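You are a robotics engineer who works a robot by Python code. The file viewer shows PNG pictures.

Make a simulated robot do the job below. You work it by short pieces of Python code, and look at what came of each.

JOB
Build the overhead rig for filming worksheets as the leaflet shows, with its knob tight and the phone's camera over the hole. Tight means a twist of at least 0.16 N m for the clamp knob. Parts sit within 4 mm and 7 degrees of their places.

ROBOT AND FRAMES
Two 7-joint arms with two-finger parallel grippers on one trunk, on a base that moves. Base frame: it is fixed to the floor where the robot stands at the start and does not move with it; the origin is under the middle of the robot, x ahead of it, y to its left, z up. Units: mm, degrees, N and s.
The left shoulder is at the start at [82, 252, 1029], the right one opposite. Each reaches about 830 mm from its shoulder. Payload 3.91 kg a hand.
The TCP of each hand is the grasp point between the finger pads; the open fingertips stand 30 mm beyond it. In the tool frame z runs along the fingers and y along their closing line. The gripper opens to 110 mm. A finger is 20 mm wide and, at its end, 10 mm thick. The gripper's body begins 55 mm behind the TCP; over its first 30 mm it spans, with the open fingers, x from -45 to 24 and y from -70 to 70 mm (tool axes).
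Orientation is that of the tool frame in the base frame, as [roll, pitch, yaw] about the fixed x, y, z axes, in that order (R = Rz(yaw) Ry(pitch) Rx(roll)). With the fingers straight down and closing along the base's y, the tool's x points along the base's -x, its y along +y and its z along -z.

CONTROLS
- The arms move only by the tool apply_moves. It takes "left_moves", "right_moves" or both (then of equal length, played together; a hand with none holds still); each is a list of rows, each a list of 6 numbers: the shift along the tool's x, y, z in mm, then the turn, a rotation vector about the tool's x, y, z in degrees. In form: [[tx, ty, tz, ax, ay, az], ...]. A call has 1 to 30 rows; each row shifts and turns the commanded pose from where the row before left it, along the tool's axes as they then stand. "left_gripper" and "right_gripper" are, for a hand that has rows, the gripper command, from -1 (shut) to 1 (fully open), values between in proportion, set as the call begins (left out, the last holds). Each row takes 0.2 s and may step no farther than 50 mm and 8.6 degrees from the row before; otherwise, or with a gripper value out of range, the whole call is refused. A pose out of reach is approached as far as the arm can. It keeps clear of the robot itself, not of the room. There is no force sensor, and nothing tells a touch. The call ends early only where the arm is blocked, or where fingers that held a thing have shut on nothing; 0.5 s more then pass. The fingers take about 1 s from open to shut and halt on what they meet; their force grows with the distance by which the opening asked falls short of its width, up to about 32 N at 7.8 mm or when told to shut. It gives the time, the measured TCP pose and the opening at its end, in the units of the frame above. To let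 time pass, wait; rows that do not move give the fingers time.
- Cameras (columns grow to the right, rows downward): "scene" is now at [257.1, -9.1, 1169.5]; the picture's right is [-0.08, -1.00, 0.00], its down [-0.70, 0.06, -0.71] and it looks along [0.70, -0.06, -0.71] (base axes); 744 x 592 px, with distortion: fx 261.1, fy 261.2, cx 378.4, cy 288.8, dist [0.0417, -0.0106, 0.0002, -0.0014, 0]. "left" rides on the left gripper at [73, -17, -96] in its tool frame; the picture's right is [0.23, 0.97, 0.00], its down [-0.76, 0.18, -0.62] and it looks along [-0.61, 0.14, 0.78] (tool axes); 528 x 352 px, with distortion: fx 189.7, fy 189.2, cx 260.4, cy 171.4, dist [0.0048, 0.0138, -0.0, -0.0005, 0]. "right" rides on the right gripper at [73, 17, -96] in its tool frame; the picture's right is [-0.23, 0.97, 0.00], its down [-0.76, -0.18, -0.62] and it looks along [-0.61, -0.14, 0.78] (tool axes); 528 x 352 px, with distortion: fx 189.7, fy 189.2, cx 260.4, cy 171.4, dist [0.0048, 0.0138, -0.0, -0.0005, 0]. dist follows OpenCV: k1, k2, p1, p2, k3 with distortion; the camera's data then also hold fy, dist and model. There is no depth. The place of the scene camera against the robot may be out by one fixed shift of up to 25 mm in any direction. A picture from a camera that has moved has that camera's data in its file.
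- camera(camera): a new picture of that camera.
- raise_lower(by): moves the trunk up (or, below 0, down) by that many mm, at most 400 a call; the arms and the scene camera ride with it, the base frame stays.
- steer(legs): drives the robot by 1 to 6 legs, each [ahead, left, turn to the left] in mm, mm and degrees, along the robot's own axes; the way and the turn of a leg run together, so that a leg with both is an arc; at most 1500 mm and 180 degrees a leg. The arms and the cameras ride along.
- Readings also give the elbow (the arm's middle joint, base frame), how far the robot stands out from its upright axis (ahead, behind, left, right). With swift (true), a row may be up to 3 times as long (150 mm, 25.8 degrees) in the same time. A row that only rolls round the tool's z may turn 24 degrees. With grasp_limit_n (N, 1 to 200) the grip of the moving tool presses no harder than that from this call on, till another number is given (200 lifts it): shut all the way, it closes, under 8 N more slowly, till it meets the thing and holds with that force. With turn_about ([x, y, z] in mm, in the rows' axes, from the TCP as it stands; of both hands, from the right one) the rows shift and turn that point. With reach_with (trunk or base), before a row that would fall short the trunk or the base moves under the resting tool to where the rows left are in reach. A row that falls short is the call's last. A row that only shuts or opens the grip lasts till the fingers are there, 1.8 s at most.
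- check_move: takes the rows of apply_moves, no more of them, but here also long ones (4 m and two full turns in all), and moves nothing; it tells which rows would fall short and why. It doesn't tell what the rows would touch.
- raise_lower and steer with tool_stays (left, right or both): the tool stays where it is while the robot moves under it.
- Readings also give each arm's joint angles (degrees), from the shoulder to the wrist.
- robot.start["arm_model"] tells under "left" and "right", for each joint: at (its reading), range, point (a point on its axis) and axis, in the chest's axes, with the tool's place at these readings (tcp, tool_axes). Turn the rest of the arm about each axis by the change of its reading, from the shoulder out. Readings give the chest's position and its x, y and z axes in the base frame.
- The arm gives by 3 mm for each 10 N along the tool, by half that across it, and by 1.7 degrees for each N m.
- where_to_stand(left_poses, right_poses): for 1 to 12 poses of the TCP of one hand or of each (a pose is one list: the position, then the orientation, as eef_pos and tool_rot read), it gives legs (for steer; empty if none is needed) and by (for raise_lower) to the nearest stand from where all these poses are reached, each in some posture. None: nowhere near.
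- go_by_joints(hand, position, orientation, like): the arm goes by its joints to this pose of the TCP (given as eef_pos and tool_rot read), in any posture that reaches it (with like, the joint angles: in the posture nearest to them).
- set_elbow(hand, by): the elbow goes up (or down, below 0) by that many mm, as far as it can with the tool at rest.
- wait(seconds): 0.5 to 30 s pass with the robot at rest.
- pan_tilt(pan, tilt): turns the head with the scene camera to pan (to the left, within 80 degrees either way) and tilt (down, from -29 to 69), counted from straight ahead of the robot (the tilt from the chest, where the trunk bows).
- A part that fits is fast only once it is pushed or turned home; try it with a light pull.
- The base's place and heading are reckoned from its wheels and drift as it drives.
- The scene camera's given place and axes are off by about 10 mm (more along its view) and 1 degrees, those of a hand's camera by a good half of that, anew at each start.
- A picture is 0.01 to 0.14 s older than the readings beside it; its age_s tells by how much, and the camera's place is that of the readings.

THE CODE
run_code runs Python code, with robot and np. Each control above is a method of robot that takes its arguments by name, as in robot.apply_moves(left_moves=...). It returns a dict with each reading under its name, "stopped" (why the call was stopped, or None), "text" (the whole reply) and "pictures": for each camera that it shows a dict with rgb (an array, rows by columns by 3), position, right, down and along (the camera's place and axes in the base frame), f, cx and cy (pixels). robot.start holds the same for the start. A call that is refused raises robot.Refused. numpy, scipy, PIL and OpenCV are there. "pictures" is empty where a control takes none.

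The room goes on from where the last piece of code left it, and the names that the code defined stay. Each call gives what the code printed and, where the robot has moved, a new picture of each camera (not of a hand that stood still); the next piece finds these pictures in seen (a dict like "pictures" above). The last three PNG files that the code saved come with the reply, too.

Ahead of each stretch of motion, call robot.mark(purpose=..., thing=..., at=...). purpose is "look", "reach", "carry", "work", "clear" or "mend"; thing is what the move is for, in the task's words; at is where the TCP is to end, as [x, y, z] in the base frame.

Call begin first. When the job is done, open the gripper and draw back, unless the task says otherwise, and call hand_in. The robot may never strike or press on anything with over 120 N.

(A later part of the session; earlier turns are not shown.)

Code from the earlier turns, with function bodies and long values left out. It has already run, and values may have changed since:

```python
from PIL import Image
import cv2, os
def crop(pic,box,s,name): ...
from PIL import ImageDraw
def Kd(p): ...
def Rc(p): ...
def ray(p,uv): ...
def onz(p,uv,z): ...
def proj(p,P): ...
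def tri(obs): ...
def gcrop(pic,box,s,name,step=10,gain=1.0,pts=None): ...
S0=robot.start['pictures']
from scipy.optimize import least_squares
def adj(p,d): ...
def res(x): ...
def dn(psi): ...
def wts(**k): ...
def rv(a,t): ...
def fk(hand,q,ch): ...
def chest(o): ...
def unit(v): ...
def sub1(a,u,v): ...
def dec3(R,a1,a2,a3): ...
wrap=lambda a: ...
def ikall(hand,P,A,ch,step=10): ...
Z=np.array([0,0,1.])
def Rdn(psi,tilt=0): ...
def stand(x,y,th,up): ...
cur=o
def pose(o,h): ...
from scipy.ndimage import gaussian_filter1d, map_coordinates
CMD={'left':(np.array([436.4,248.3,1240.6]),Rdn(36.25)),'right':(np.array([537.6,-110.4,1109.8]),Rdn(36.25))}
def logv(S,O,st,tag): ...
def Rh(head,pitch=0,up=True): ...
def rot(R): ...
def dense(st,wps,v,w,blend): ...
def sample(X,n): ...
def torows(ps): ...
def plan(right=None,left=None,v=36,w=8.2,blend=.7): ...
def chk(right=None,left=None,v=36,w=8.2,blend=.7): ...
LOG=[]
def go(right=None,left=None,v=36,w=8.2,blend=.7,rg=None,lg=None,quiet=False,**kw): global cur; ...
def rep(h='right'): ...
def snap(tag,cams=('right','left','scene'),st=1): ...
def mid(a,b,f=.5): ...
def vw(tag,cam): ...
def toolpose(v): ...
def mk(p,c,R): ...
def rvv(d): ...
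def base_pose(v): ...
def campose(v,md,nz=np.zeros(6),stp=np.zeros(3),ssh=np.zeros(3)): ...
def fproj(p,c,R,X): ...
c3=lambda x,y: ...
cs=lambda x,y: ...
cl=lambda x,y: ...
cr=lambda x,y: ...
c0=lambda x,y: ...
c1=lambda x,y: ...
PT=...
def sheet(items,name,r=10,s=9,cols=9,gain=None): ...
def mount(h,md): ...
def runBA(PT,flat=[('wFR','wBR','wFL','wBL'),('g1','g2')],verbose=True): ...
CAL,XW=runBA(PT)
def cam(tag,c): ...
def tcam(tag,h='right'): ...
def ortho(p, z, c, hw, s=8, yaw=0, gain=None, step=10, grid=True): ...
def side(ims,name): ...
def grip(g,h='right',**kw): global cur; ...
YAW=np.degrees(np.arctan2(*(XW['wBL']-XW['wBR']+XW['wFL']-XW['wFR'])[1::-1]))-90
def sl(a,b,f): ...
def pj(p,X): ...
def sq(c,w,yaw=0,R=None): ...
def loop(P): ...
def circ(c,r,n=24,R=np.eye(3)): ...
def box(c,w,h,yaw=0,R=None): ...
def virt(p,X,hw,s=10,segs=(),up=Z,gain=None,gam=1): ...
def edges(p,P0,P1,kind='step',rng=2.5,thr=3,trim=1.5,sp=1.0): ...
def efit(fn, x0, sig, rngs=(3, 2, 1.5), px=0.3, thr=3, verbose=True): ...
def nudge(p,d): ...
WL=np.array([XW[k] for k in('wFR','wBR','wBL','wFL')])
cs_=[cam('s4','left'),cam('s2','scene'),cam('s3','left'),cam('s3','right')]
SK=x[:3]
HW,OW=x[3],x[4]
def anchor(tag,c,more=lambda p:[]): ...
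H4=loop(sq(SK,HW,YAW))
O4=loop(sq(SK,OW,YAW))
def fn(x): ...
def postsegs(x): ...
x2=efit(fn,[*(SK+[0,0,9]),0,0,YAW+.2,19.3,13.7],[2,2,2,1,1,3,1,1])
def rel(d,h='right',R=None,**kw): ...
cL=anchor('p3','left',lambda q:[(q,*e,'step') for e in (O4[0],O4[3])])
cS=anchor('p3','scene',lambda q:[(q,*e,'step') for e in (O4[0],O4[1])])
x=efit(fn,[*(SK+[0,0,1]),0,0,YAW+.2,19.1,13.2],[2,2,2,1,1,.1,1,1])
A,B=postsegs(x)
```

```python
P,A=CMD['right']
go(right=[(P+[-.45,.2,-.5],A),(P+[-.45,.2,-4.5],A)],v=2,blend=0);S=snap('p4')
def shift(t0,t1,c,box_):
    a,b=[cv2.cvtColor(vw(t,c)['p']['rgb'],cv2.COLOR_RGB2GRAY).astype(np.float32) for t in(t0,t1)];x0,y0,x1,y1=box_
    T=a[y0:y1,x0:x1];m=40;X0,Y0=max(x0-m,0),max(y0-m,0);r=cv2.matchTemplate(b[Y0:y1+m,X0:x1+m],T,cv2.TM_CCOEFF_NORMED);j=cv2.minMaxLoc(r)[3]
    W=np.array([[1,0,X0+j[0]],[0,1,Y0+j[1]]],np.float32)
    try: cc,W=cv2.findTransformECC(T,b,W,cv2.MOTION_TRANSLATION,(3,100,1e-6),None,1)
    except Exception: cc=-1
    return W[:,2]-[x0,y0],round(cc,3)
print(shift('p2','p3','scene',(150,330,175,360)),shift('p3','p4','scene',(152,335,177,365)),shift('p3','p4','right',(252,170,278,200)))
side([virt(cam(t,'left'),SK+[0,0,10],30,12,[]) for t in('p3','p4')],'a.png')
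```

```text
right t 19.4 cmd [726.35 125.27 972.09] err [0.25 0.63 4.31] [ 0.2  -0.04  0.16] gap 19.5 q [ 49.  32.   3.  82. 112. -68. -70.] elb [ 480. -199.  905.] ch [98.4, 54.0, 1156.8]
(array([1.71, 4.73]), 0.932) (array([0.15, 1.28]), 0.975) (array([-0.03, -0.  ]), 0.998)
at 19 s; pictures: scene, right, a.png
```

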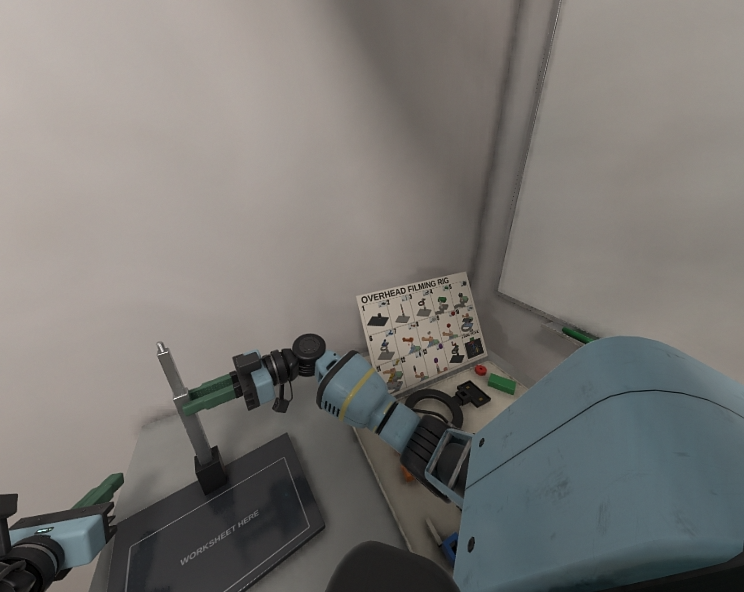

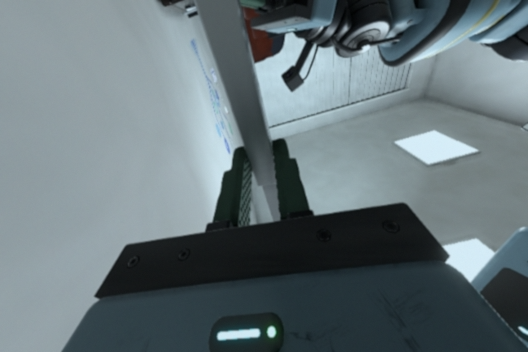

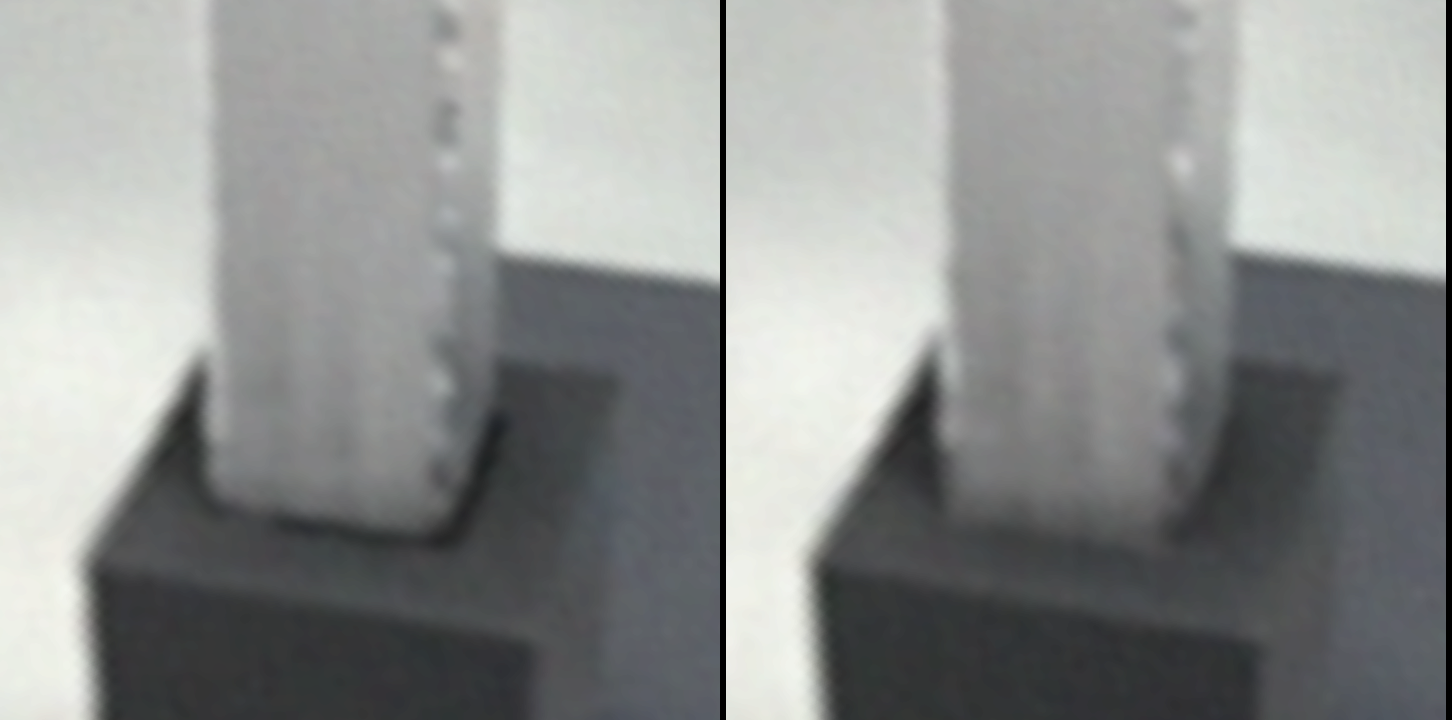

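```python
cL=anchor('p4','left',lambda q:[(q,*e,'step') for e in (O4[0],O4[3])])
cS=anchor('p4','scene',lambda q:[(q,*e,'step') for e in (O4[0],O4[1])])
def fn2(x):
    A,B=postsegs(x)
    return [(cL,*A[i],'step') for i in(8,10)]+[(cS,*A[i],'step') for i in(9,11)]+[(cS,*B[i],'step') for i in(9,11)]
x=efit(fn2,[*(SK+[0,0,0]),0,0,YAW+.2,19.1,13.2],[2,2,.1,1,1,.1,1,1]);print(x[:3]-SK)
x=efit(fn,[*(SK+[0,0,0]),0,0,YAW+.2,19.1,13.2],[2,2,.1,1,1,.1,1,1]);print(x[:3]-SK)
A,B=postsegs(x)
print(shift('p2','p3','left',(315,175,420,215)),shift('p3','p4','left',(315,175,420,215)),shift('p2','p3','scene',(170,470,310,570)),shift('p3','p4','scene',(170,470,310,570)))
side([virt(c,SK+[0,0,10],30,12,[H4+O4,A]) for c in(cL,cS)],'a.png')
side([virt(cam(t,'scene'),SK+[0,0,10],(22,30),11,[]) for t in('p2','p3','p4')],'b.png')
```

```text
fit [ 0.8  -2.44  0.61  0.37 -0.03  0.09] sd [0.49 0.35 0.38 0.05 0.07 0.07] rms 0.15 [(40, -0.0), (40, -0.0), (37, -0.0), (25, -0.0)]
fit [ 0.87  0.64 -0.65 -0.06  0.13 -0.02] sd [0.76 0.8  0.68 0.06 0.08 0.05] rms 0.2 [(40, -0.1), (40, -0.1), (17, -0.1), (20, 0.1), (14, -0.0), (25, -0.4)]
fit [723.31 153.12 833.49  -0.04  -0.18   6.64  19.06  13.21] sd [0.13 0.09 0.1  0.04 0.09 0.1  0.08 0.09] rms 0.43 [(25, -0.3), (18, 0.1), (40, 0.1), (33, -0.1), (39, -0.0), (39, -0.1)]
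[-0.1   0.03  0.  ]
fit [723.41 153.14 833.53  -0.02  -0.25   6.62  19.1   13.2 ] sd [0.09 0.08 0.08 0.03 0.07 0.1  0.07 0.09] rms 0.41 [(16, -0.0), (10, -0.0), (24, -0.2), (17, 0.0), (11, 0.0), (40, -0.0), (33, -0.1), (39, -0.0), (39, -0.1)]
[0.01 0.05 0.04]
(array([ 0.16, -0.  ]), 0.996) (array([-0.59, -0.04]), 0.996) (array([-0.05,  0.01]), 0.996) (array([-0.12,  0.01]), 0.997)
at 19 s; pictures: a.png, b.png
```

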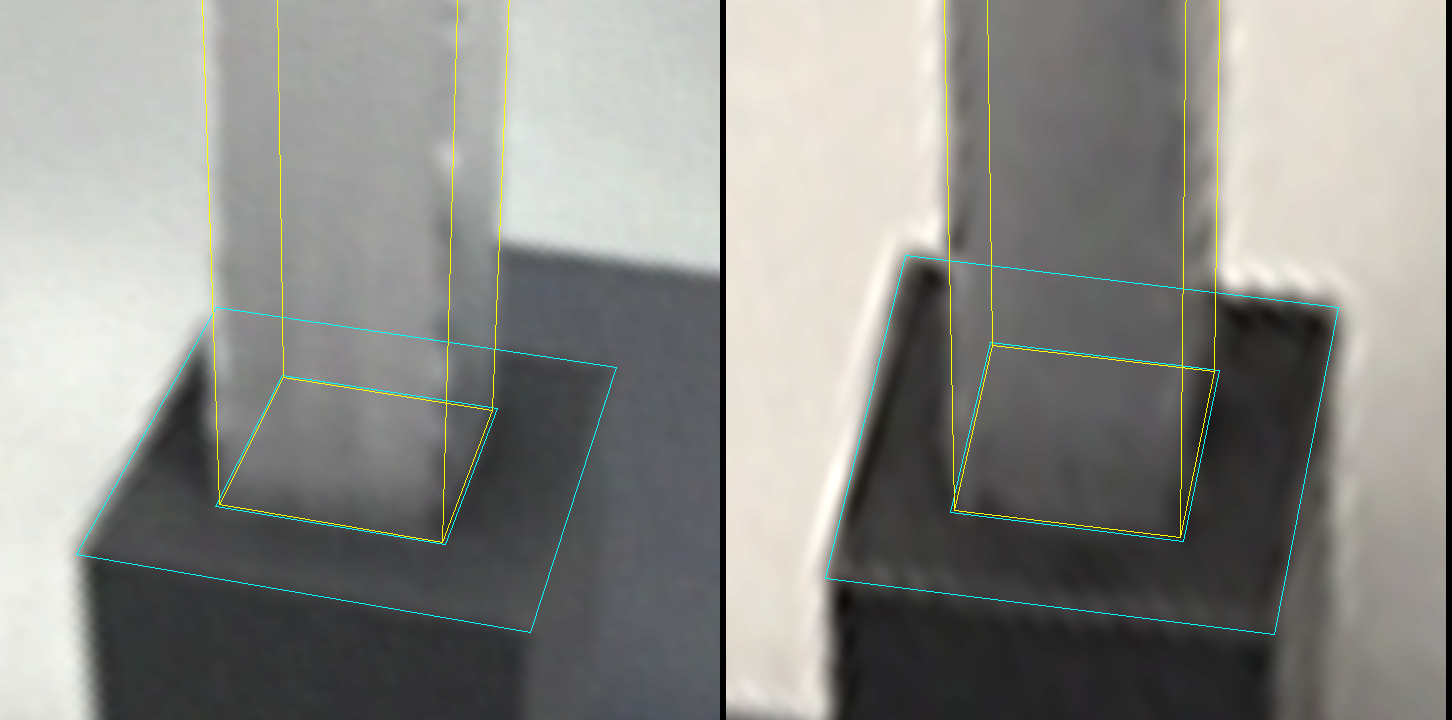

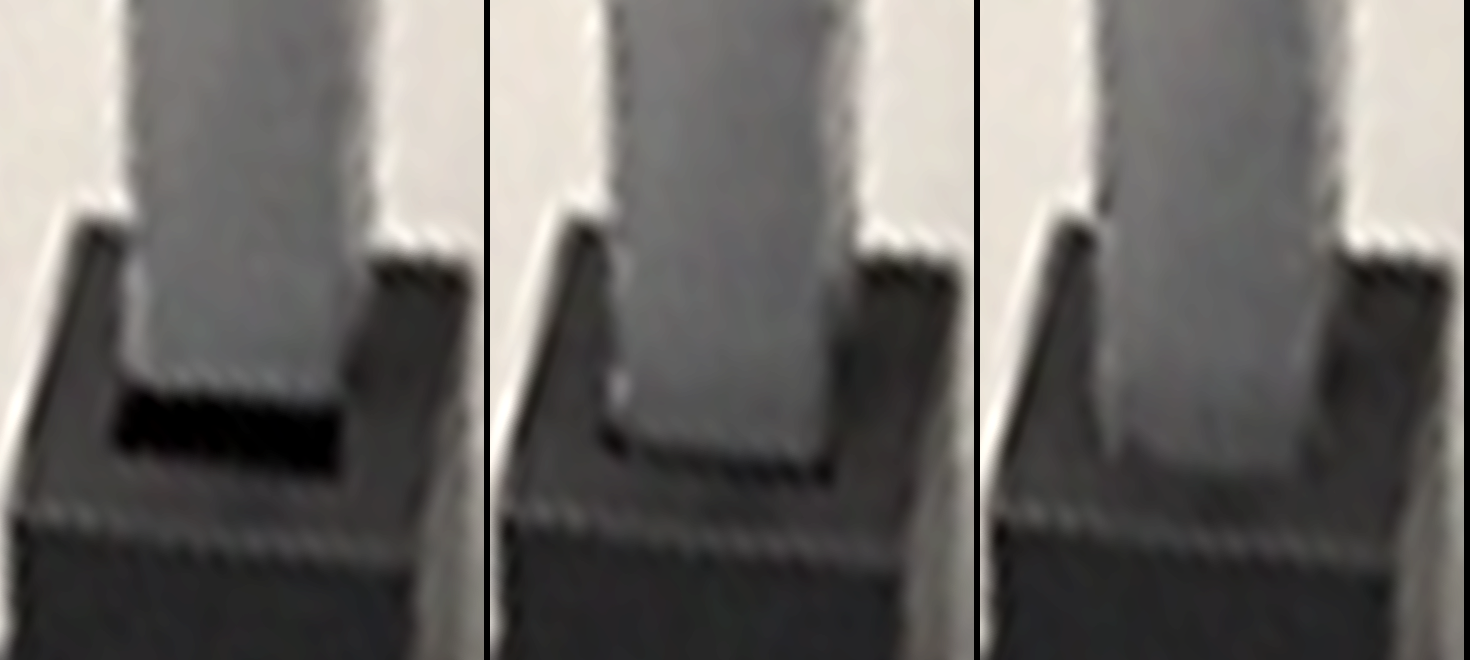

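```python
robot.mark(purpose='work',thing='post',at=[726,125,910])
rel([0,0,-2],v=1);S=snap('p5')
print(shift('p4','p5','scene',(152,335,177,365)),shift('p4','p5','right',(252,170,278,200)),shift('p4','p5','right',(370,100,500,180)),shift('p3','p4','right',(275,55,315,95)),shift('p4','p5','right',(275,55,315,95)),shift('p2','p3','right',(275,55,315,95)))
```

```text
right t 20.1 cmd [726.35 125.27 970.09] err [-0.25 -0.37  2.41] [0.07 0.07 0.26] gap 19.5 q [ 49.  32.   3.  82. 112. -68. -71.] elb [ 478. -199.  902.] ch [99.0, 54.3, 1156.6]
(array([0.97, 2.81]), 0.922) (array([0.02, 0.02]), 0.998) (array([0.16, 0.54]), 0.999) (array([-0.1 ,  1.26]), 0.999) (array([0.11, 3.23]), 0.998) (array([1.21, 6.08]), 0.996)
at 20 s; pictures: scene, right
```

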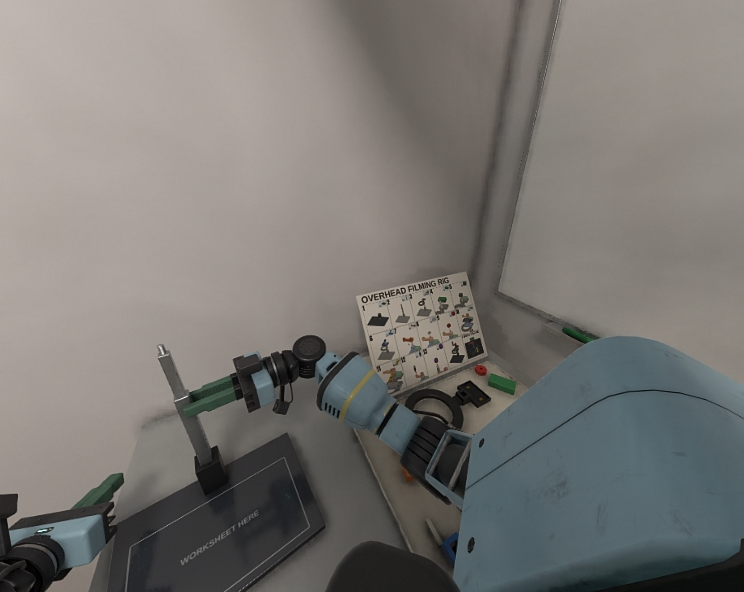

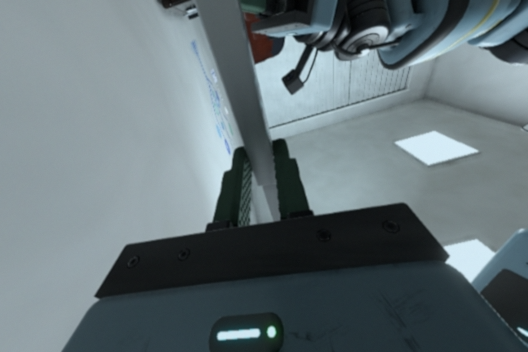

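```python
def ez(h='right'):
    P,A=pose(cur,h);Pf=fk(h,cur[h+'_joint angles'],chest(cur))[0];return .65*P+.35*Pf-CMD[h][0]
ok=rel([0,0,-25],v=8);print(ez())
while ok and ez()[2]<3.8 and CMD['right'][0][2]>903:
    ok=rel([0,0,-7],v=4);print(ez())
S=snap('p6');print(shift('p5','p6','right',(252,170,278,200)))
```

```text
right t 21.4 cmd [726.35 125.27 945.09] err [ 0.75 -0.47  0.71] [0.18 0.09 0.16] gap 19.5 q [ 48.  30.   3.  79. 112. -69. -75.] elb [ 473. -194.  895.] ch [98.9, 54.3, 1156.6]
[ 0.56 -0.5   0.56]
right t 22.2 cmd [726.35 125.27 938.09] err [ 0.35  0.83 -0.59] [0.3  0.03 0.26] gap 19.5 q [ 48.  30.   3.  78. 112. -70. -76.] elb [ 470. -192.  894.] ch [98.9, 54.3, 1156.6]
[ 0.18  0.25 -0.42]
right t 23.0 cmd [726.35 125.27 931.09] err [0.15 0.33 1.61] [ 0.3  -0.03  0.16] gap 19.5 q [ 48.  30.   3.  77. 112. -70. -77.] elb [ 467. -191.  891.] ch [98.9, 54.4, 1156.6]
[ 0.21 -0.05  1.23]
right t 23.7 cmd [726.35 125.27 924.09] err [-1.45  0.53  0.41] [ 0.29 -0.06  0.06] gap 19.5 q [ 47.  29.   3.  76. 112. -70. -78.] elb [ 469. -192.  892.] ch [98.9, 54.5, 1156.6]
[-1.11  0.11 -0.03]
right t 24.5 cmd [726.35 125.27 917.09] err [-0.45  0.03 -0.79] [ 0.39 -0.09  0.16] gap 19.5 q [ 47.  29.   3.  75. 112. -70. -80.] elb [ 465. -191.  888.] ch [99.0, 54.5, 1156.6]
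[-0.28 -0.34 -1.02]
right t 25.2 cmd [726.35 125.27 910.09] err [-0.35 -0.77  1.61] [ 0.4  -0.05  0.06] gap 19.5 q [ 47.  28.   3.  75. 112. -71. -80.] elb [ 461. -187.  890.] ch [99.0, 54.4, 1156.6]
[-0.23 -0.8   1.35]
right t 25.9 cmd [726.35 125.27 903.09] err [ 0.05 -0.27  4.31] [ 0.3  -0.01  0.16] gap 19.5 q [ 47.  28.   3.  74. 112. -71. -81.] elb [ 467. -186.  889.] ch [96.8, 53.8, 1157.1]
[-0.42 -0.63  4.29]
(array([0.08, 0.15]), 0.994)
at 26 s; pictures: scene, right
```

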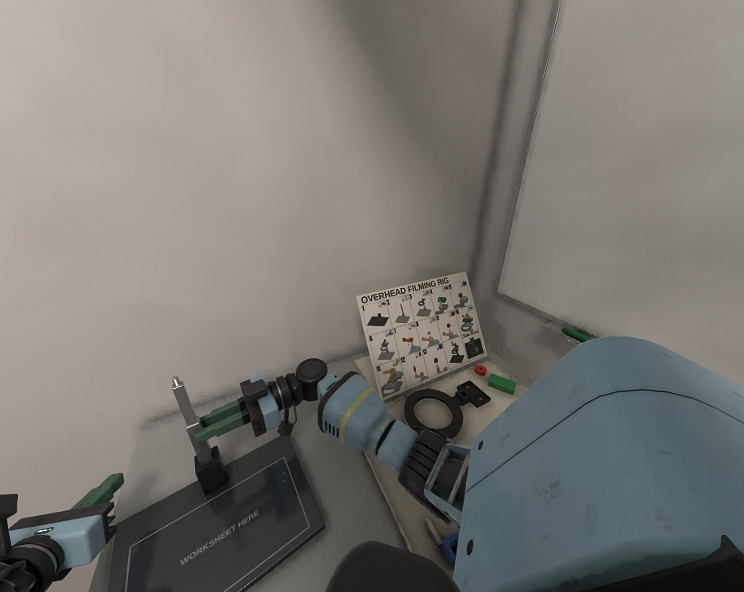

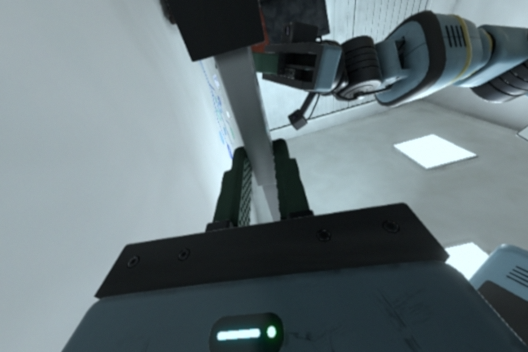

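```python
rel([0,0,6.5],v=3);S=snap('p7')
print(shift('p6','p7','right',(252,170,278,200)),shift('p6','p7','right',(170,30,280,70)),shift('p6','p7','scene',(168,372,190,400)),shift('p6','p7','scene',(170,480,310,570)))
print(pj(cam('p7','right'),[SK+[2,-19,0],SK+[2,-19,-1]]))
side([virt(cam(t,'left'),SK+[0,0,40],(50,80),6,[]) for t in('p6','p7')],'a.png')
```

```text
right t 26.8 cmd [726.35 125.27 909.59] err [-0.65  0.23  0.41] [0.09 0.04 0.26] gap 19.5 q [ 47.  28.   3.  74. 112. -71. -80.] elb [ 463. -190.  892.] ch [99.0, 55.1, 1157.0]
(array([-0.05, -0.07]), 0.998) (array([-2.18, -5.49]), 0.996) (array([-0.98, -1.22]), 0.967) (array([ 0.21, -0.01]), 0.992)
[[224.17  45.93]
 [223.42  43.45]]
at 27 s; pictures: scene, right, a.png
```

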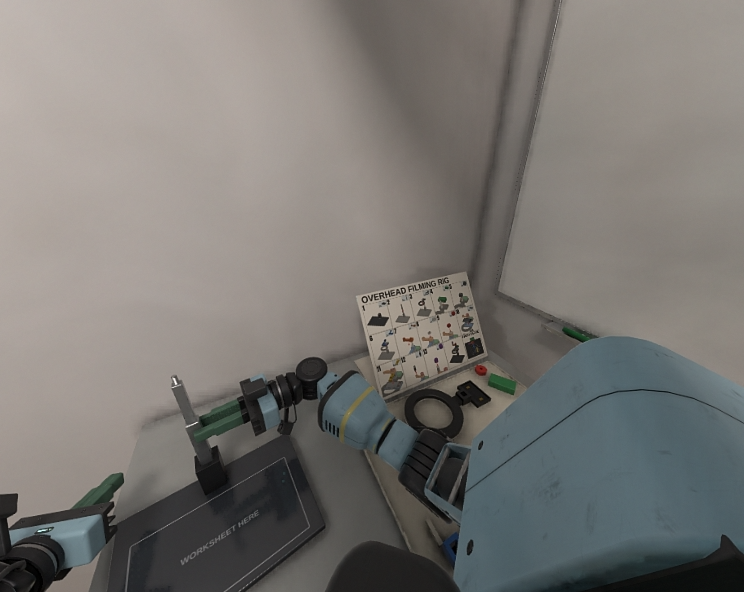

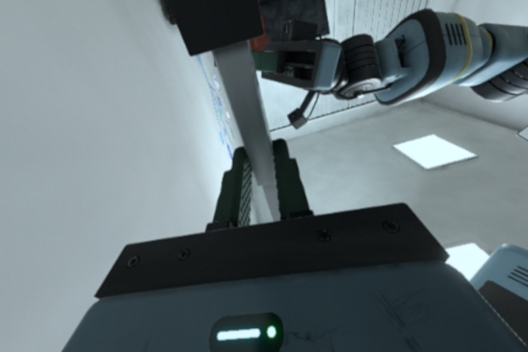

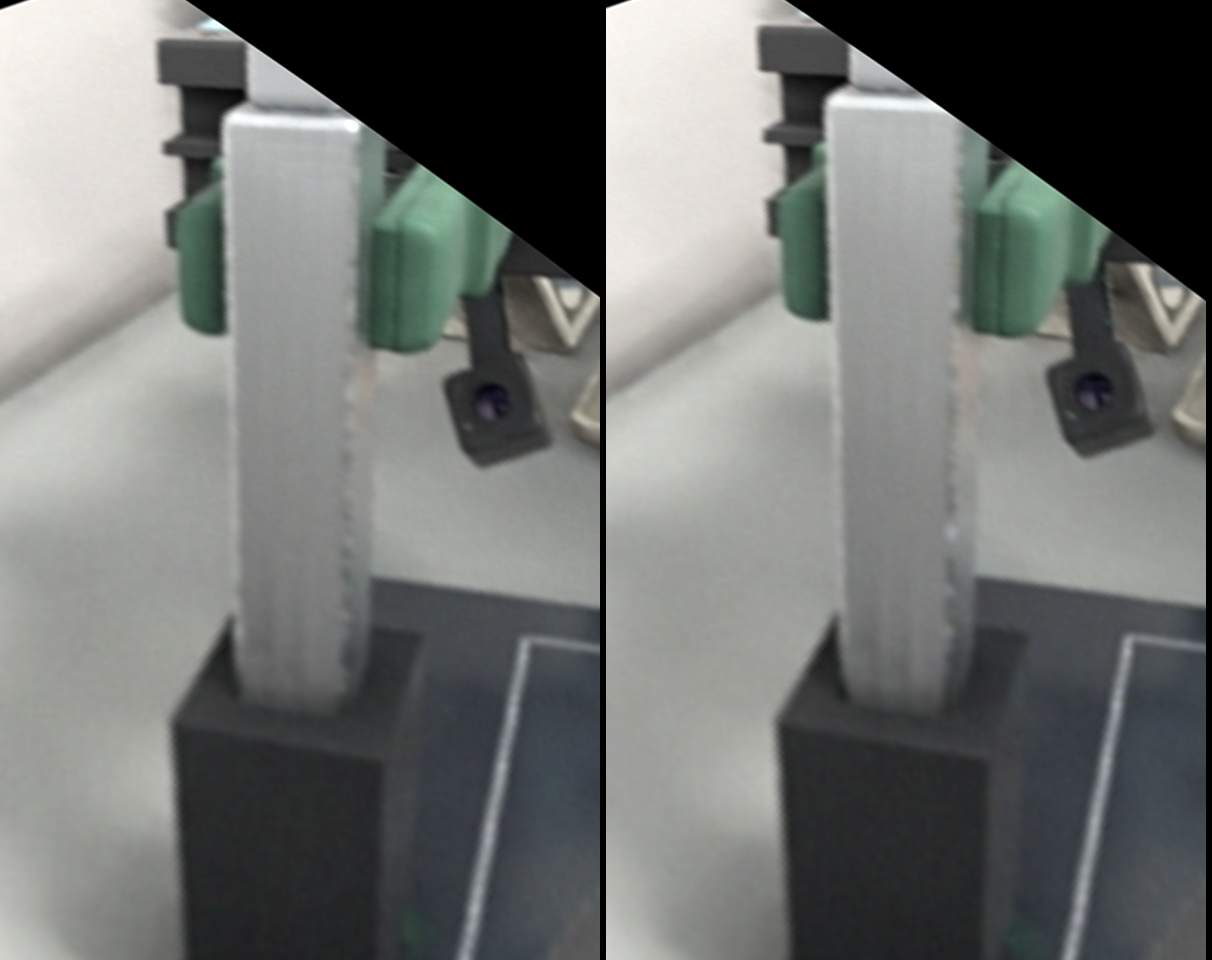

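```python
rel([0,0,-9.3],v=3);S=snap('p8')
print(shift('p6','p8','right',(252,170,278,200)),shift('p6','p8','right',(170,30,280,70)),shift('p6','p8','scene',(168,372,190,400)),shift('p6','p8','scene',(170,480,310,570)))
ims=[]
for t in('p6','p8'):
    c=anchor(t,'left',lambda q:[(q,*e,'step') for e in (O4[0],O4[3])])
    ims.append(virt(c,SK+[0,0,40],(50,80),6,[O4,box(SK+[0,0,-70],19.2,170,YAW)]))
side(ims,'a.png')
```

```text
right t 27.9 cmd [726.35 125.27 900.29] err [-0.15 -0.37  6.01] [ 0.4  -0.02  0.06] gap 19.5 q [ 47.  28.   3.  73. 112. -71. -81.] elb [ 463. -187.  889.] ch [96.9, 55.4, 1157.6]
(array([0.01, 0.05]), 0.999) (array([0.2 , 0.03]), 1.0) (array([ 0.06, -0.12]), 0.993) (array([-0.  , -0.05]), 0.997)
fit [ 0.63 -1.74  0.35  0.36 -0.05  0.11] sd [0.48 0.34 0.37 0.05 0.07 0.07] rms 0.13 [(40, 0.0), (40, 0.0), (37, -0.0), (24, 0.0)]
fit [ 1.31 -2.09  0.48  0.31 -0.04  0.1 ] sd [0.52 0.35 0.39 0.05 0.08 0.07] rms 0.13 [(40, 0.0), (40, 0.0), (36, -0.0), (25, -0.0)]
at 28 s; pictures: scene, right, a.png
```

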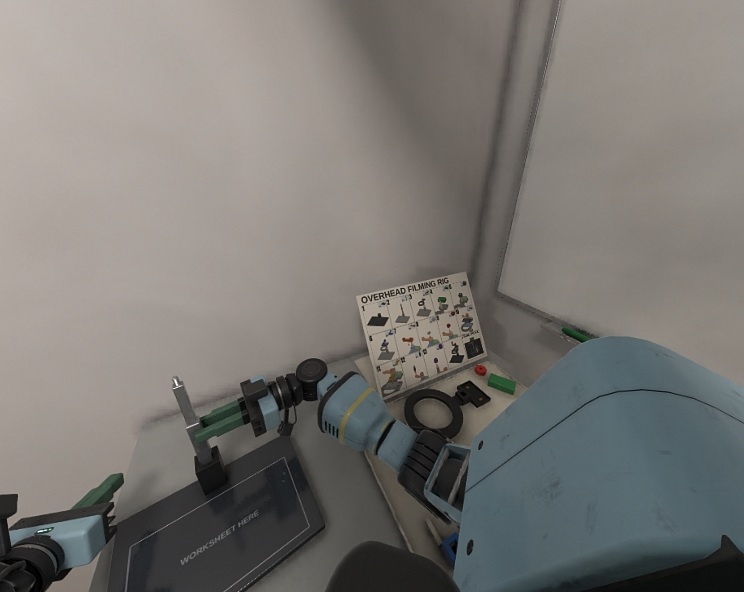

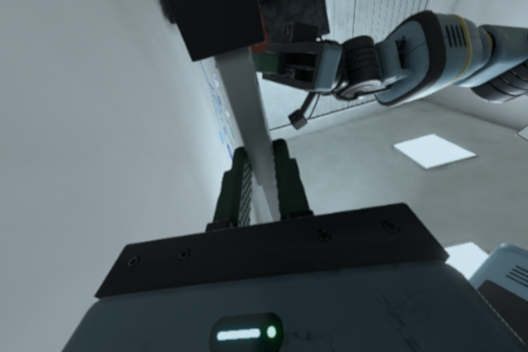

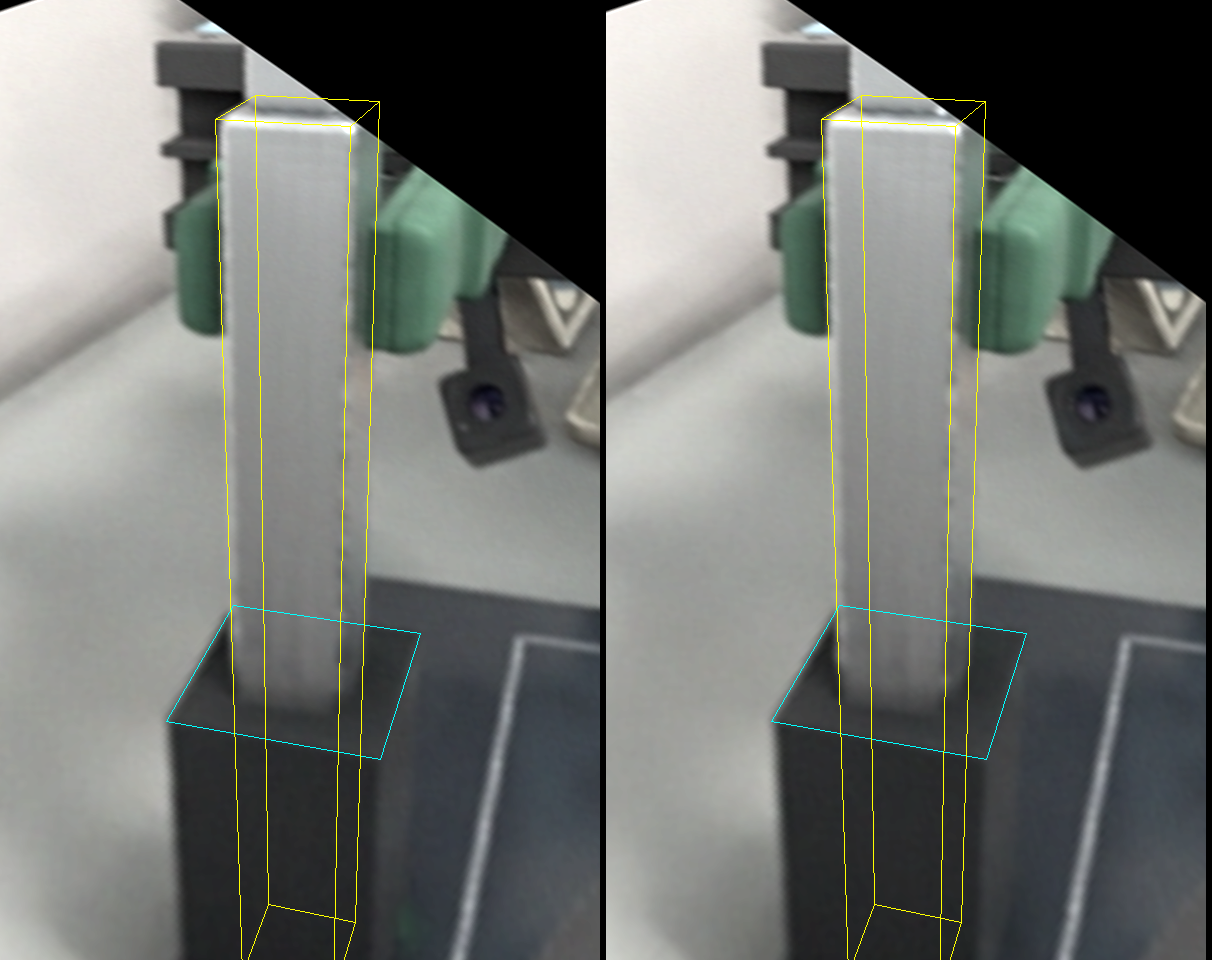

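```python
side([ortho(cam(*t),778.5,(632.2,-440),(40,40),6,0,gain=2.5) for t in[('s3','right'),('s2','right'),('s0','scene')]],'a.png')
side([ortho(cam(*t),762,(632.2,-440),(190,100),3.5,90,gain=2,step=20) for t in[('s3','right'),('s0','scene')]],'b.png')
P,A=CMD['right']
RL=Rh(-30,8,True);PL=np.array([638,343,1075])-RL@mount('left',CAL[:18].reshape(3,6))[0];print(PL,PL-190*RL[:,2],PL+RL@[0,56,-60])
def tp(T,R,h='left'):
    m=mount(h,CAL[:18].reshape(3,6));return mk(S0[h],T+R@m[0],R@m[1])
print(pj(tp(PL,RL),[[723,153,1020],[723,153,935],[723,153,1060],[620,140,985],[715,222,1040],[770,158,940]]))
wp=[(P+[5,-50,10],A),([700,-60,960],Rdn(60,45)),([630,-300,950],Rdn(-30,0)),([632,-440,865],Rdn(-91))]
chk(right=wp,left=[(PL,RL)])
chk(right=wp+[([632,-440,786],Rdn(-91)),([625,-420,900],Rdn(-91)),([680,-100,1090],Rdn(-20)),([723,153,1085],Rdn(6.4)),([723,153,965],Rdn(6.4))])
```

```text
[710.27 287.24 984.77] [ 547.33  381.31 1011.21] [630.82 268.45 993.12]
[[382.39 102.59]
 [334.68 166.68]
 [420.37  52.49]
 [469.44 212.21]
 [353.87  84.08]
 [310.46 140.12]]
29 REF give rows for one hand, or as many for the one as for the other
30 every row is in reach
at 28 s; pictures: scene, a.png, b.png
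```

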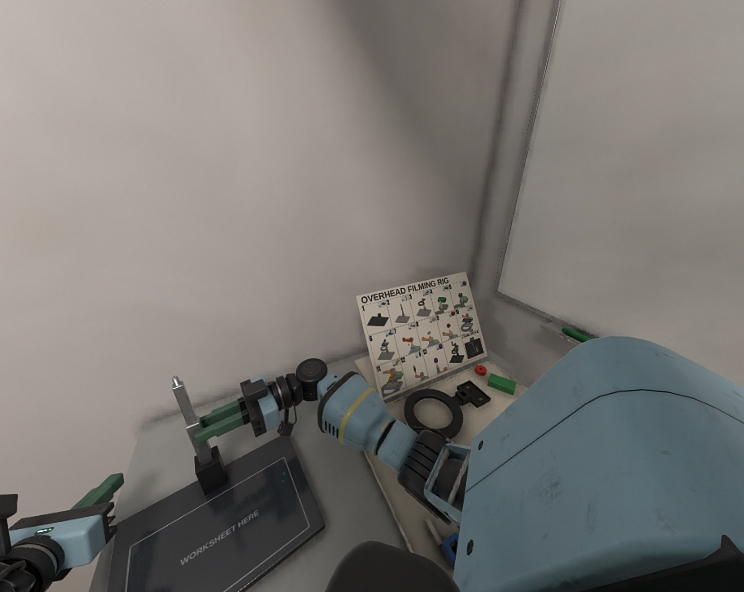

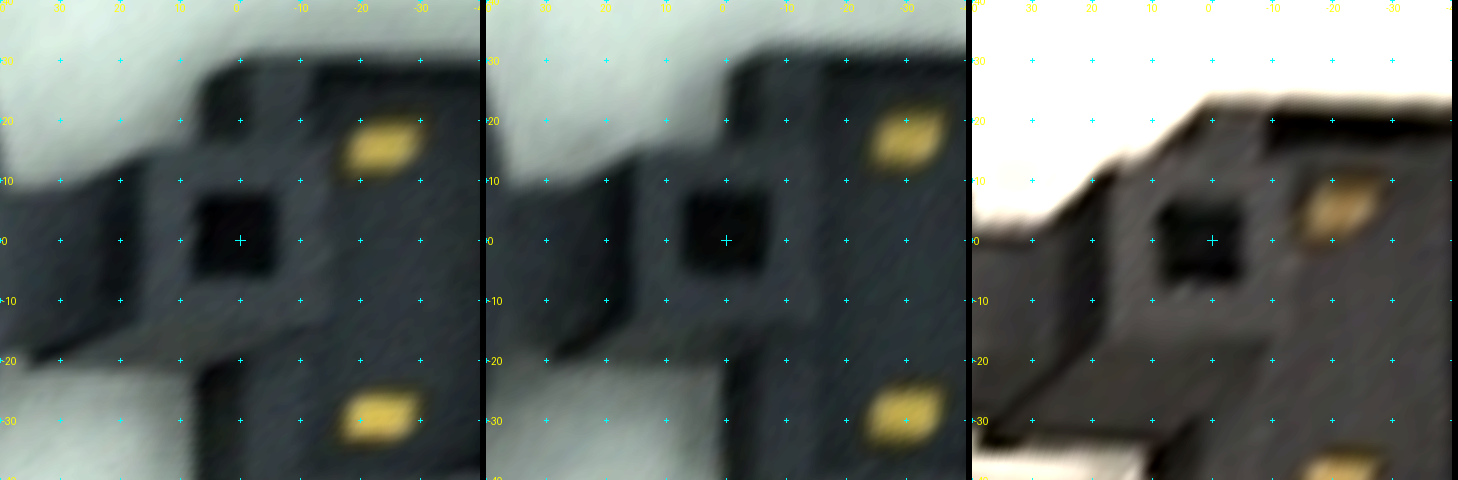

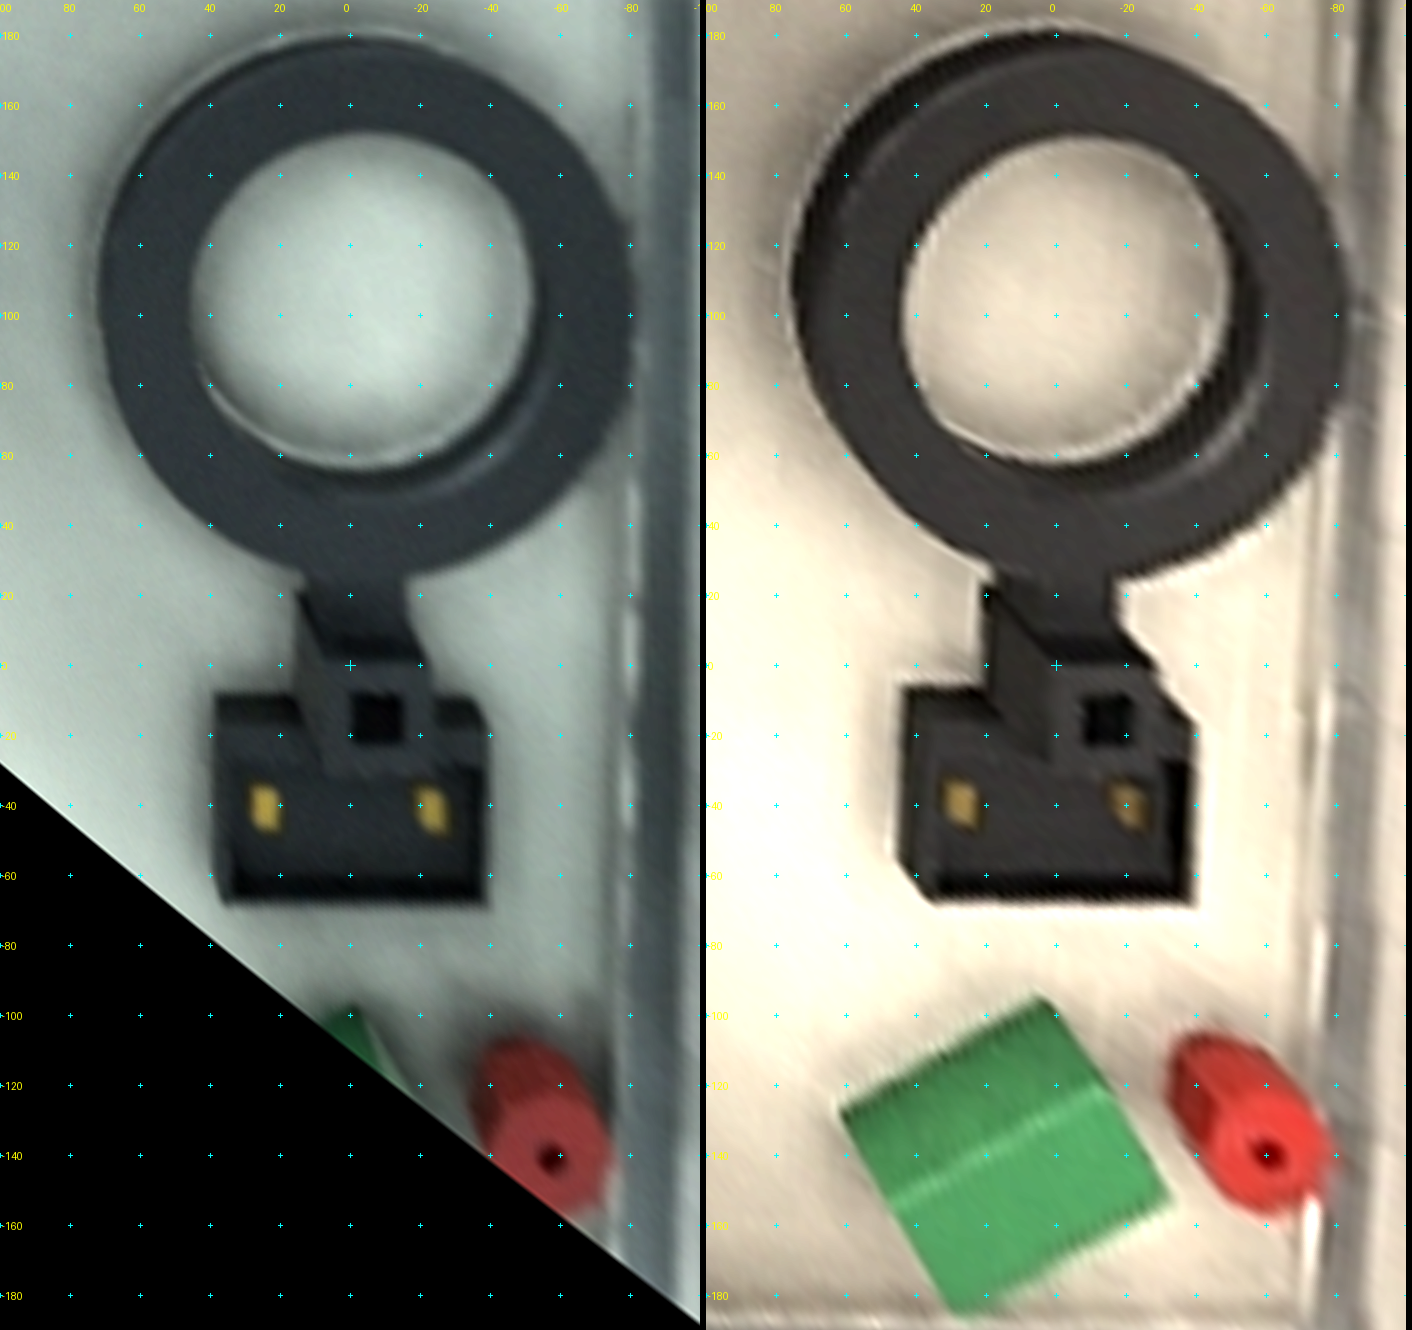

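```python
chk(left=[(PL,RL)])
robot.mark(purpose='clear',thing='post',at=[731,75,916])
rel([0,0,6],v=6,rg=46)
P,A=CMD['right']
robot.mark(purpose='reach',thing='ring light',at=[632,-439,860])
wp=[(P+[6,-55,5],A),([700,-60,965],Rdn(60,45)),([625,-300,950],Rdn(-30,0)),([632.5,-438,860],Rdn(-91))]
go(right=wp,left=[(PL,RL)]);S=snap('r0')
side([ortho(cam('r0','right'),778.5,(632.2,-440),(40,40),10,-91,gain=2.5)],'a.png')
side([virt(cam('r0',c),SK+[0,0,160],(30,70),7,[box(SK+[0,0,100],13.2,86,YAW)]) for c in('left','scene')],'b.png')
```

```text
5 every row is in reach
right t 28.7 cmd [726.35 125.27 906.29] err [-1.05  0.63  2.11] [-0.02  0.3   0.36] gap 46.5 q [ 47.  28.   3.  74. 112. -71. -81.] elb [ 465. -186.  890.] ch [98.7, 54.6, 1157.4]
right t 35.5 cmd [ 632.5 -438.   860. ] err [ 1.6  1.  -0.4] [ 0.2 -0.1  0.3] gap 46.5 q [-28.  54.  64.  92.  70. -94.  97.] elb [ 325. -446. 1035.] ch [98.8, 54.2, 1156.2]
left t 35.5 cmd [710.27 287.24 984.77] err [-0.57 -1.54 -0.37] [-0.16 -0.03  0.31] gap 0.0 q [ 88.  -6. -57.  48. -73.  25. -62.] elb [ 236.  399. 1008.] ch [98.8, 54.2, 1156.2]
at 36 s; pictures: scene, right, left, a.png, b.png
```

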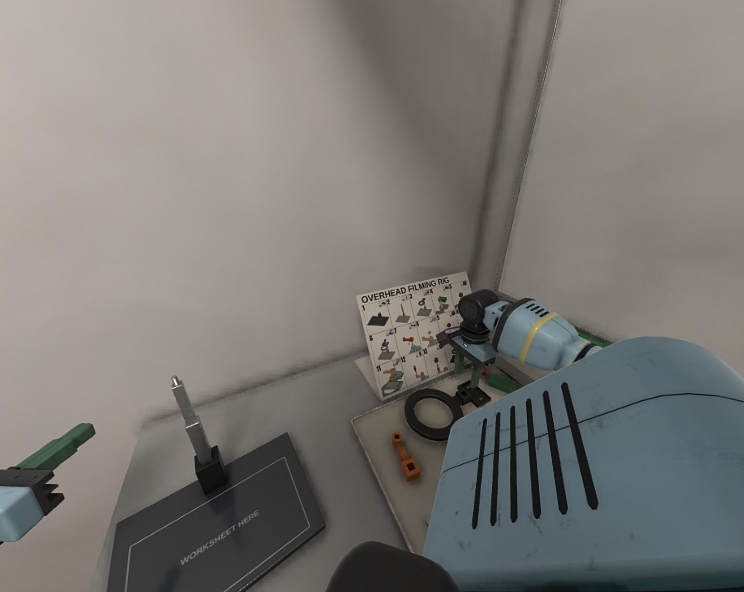

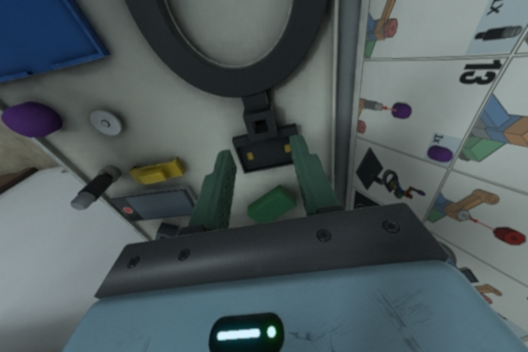

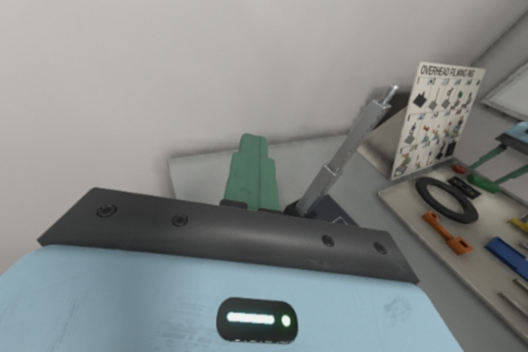

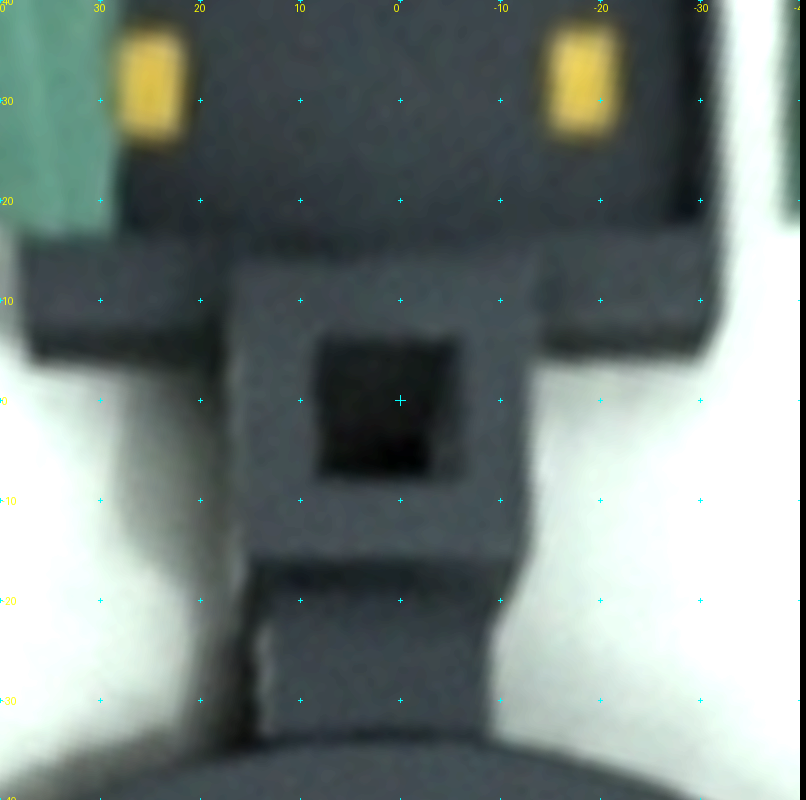

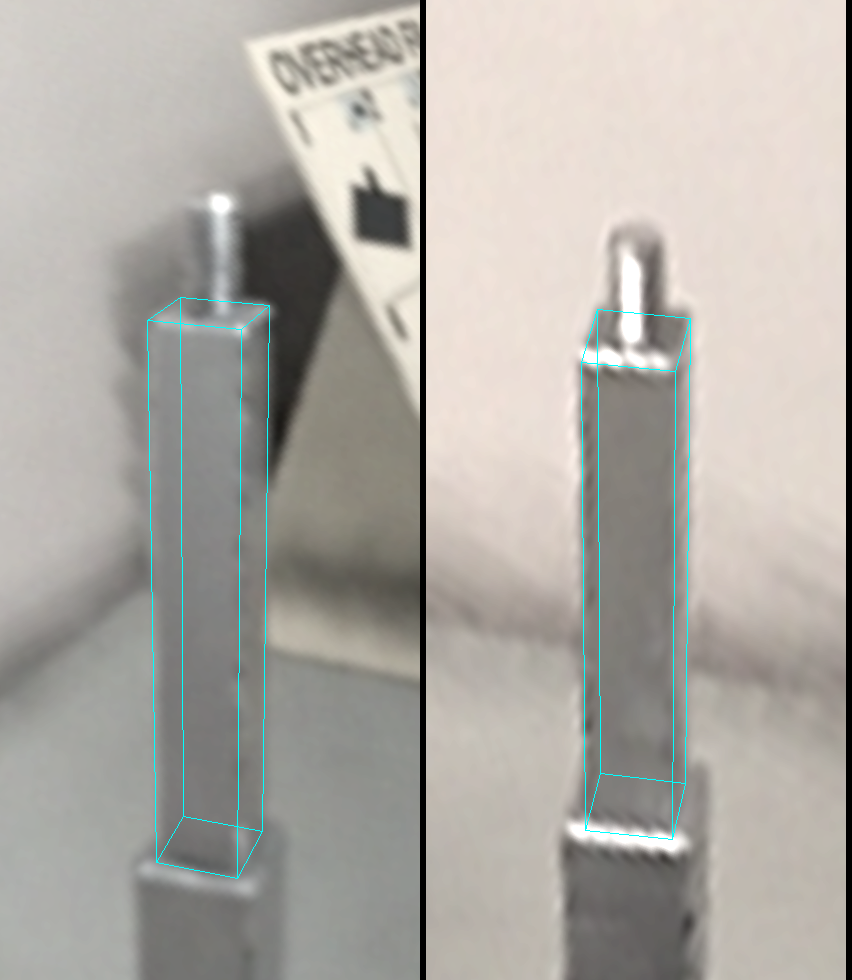

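```python
def blob(p,uv,score,r=8):
    u,v=int(round(uv[0])),int(round(uv[1]));a=score(p['rgb'][v-r:v+r+1,u-r:u+r+1].astype(float));t=(a.max()+np.median(np.r_[a[0],a[-1],a[:,0],a[:,-1]]))/2
    w=np.clip((a-t)/(.4*(a.max()-t))+.5,0,1);yy,xx=np.mgrid[-r:r+1,-r:r+1];return (u+(w*xx).sum()/w.sum(),v+(w*yy).sum()/w.sum())
gold=lambda a:a[...,0]+a[...,1]-a[...,2];purple=lambda a:-a[...,1]*1.5+a[...,2]*.5;dark=lambda a:-a.sum(2)
c=cam('r0','right')
PT['rsq'][('r0','right')]=tuple(pj(c,[632.2,-440,778.5]+rv(Z,-91)@[-.75,1.2,0])[0])
for k,f,rr in(('g1',gold,6),('lfoam',purple,13),('lknob',purple,19)): PT[k][('r0','right')]=blob(c,pj(c,XW[k])[0],f,rr)
PT['washer']={('s0','left'):c3(201,103),('s0','right'):cr(565,428),('s1','scene'):c1(750,462),('r0','right'):(105,122.3)}
c=cam('r0','left')
its=[(k,cam('r0','right'),PT[k][('r0','right')]) for k in('rsq','g1','lfoam','lknob','washer')]+[(k,c,pj(c,XW[k])[0]) for k in('osq','ord','g1','g2','lfoam','lknob','wBR')]
sheet(its,'a.png',r=12,s=10,cols=6);print([np.round(i[2],1) for i in its])
def fitcmd(h,idx):
    D=[(LOG[i][0][h],pose(LOG[i][1],h)) for i in idx];c0_=np.mean([d[0][0] for d in D],0)
    def res(x): return np.concatenate([np.r_[(rvv(x[3:])@(a[0]-c0_)+c0_+x[:3]-b[0])/.7,rot(rvv(x[3:])@a[1]@b[1].T)/.12] for a,b in D])
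    o=least_squares(res,np.zeros(6),loss='soft_l1');print(h,c0_,o.x);return c0_,o.x
c0_,xx=fitcmd('right',[0,1,2,4,5,8,10,16,len(LOG)-2,len(LOG)-1])
```

```text
[array([259.8, 126.6]), array([249.8, 155.8]), array([401. , 110.3]), array([508.8, 235.4]), array([105. , 122.3]), array([462.1, 243.9]), array([432.6, 215.2]), array([470.9, 193.2]), array([454.4, 181.4]), array([429.7, 153.8]), array([449.6, 123.6]), array([339.4, 216.7])]
right [668.84 -13.49 913.03] [ 0.    0.55  1.06  0.14 -0.02  0.17]
at 36 s; pictures: a.png
```

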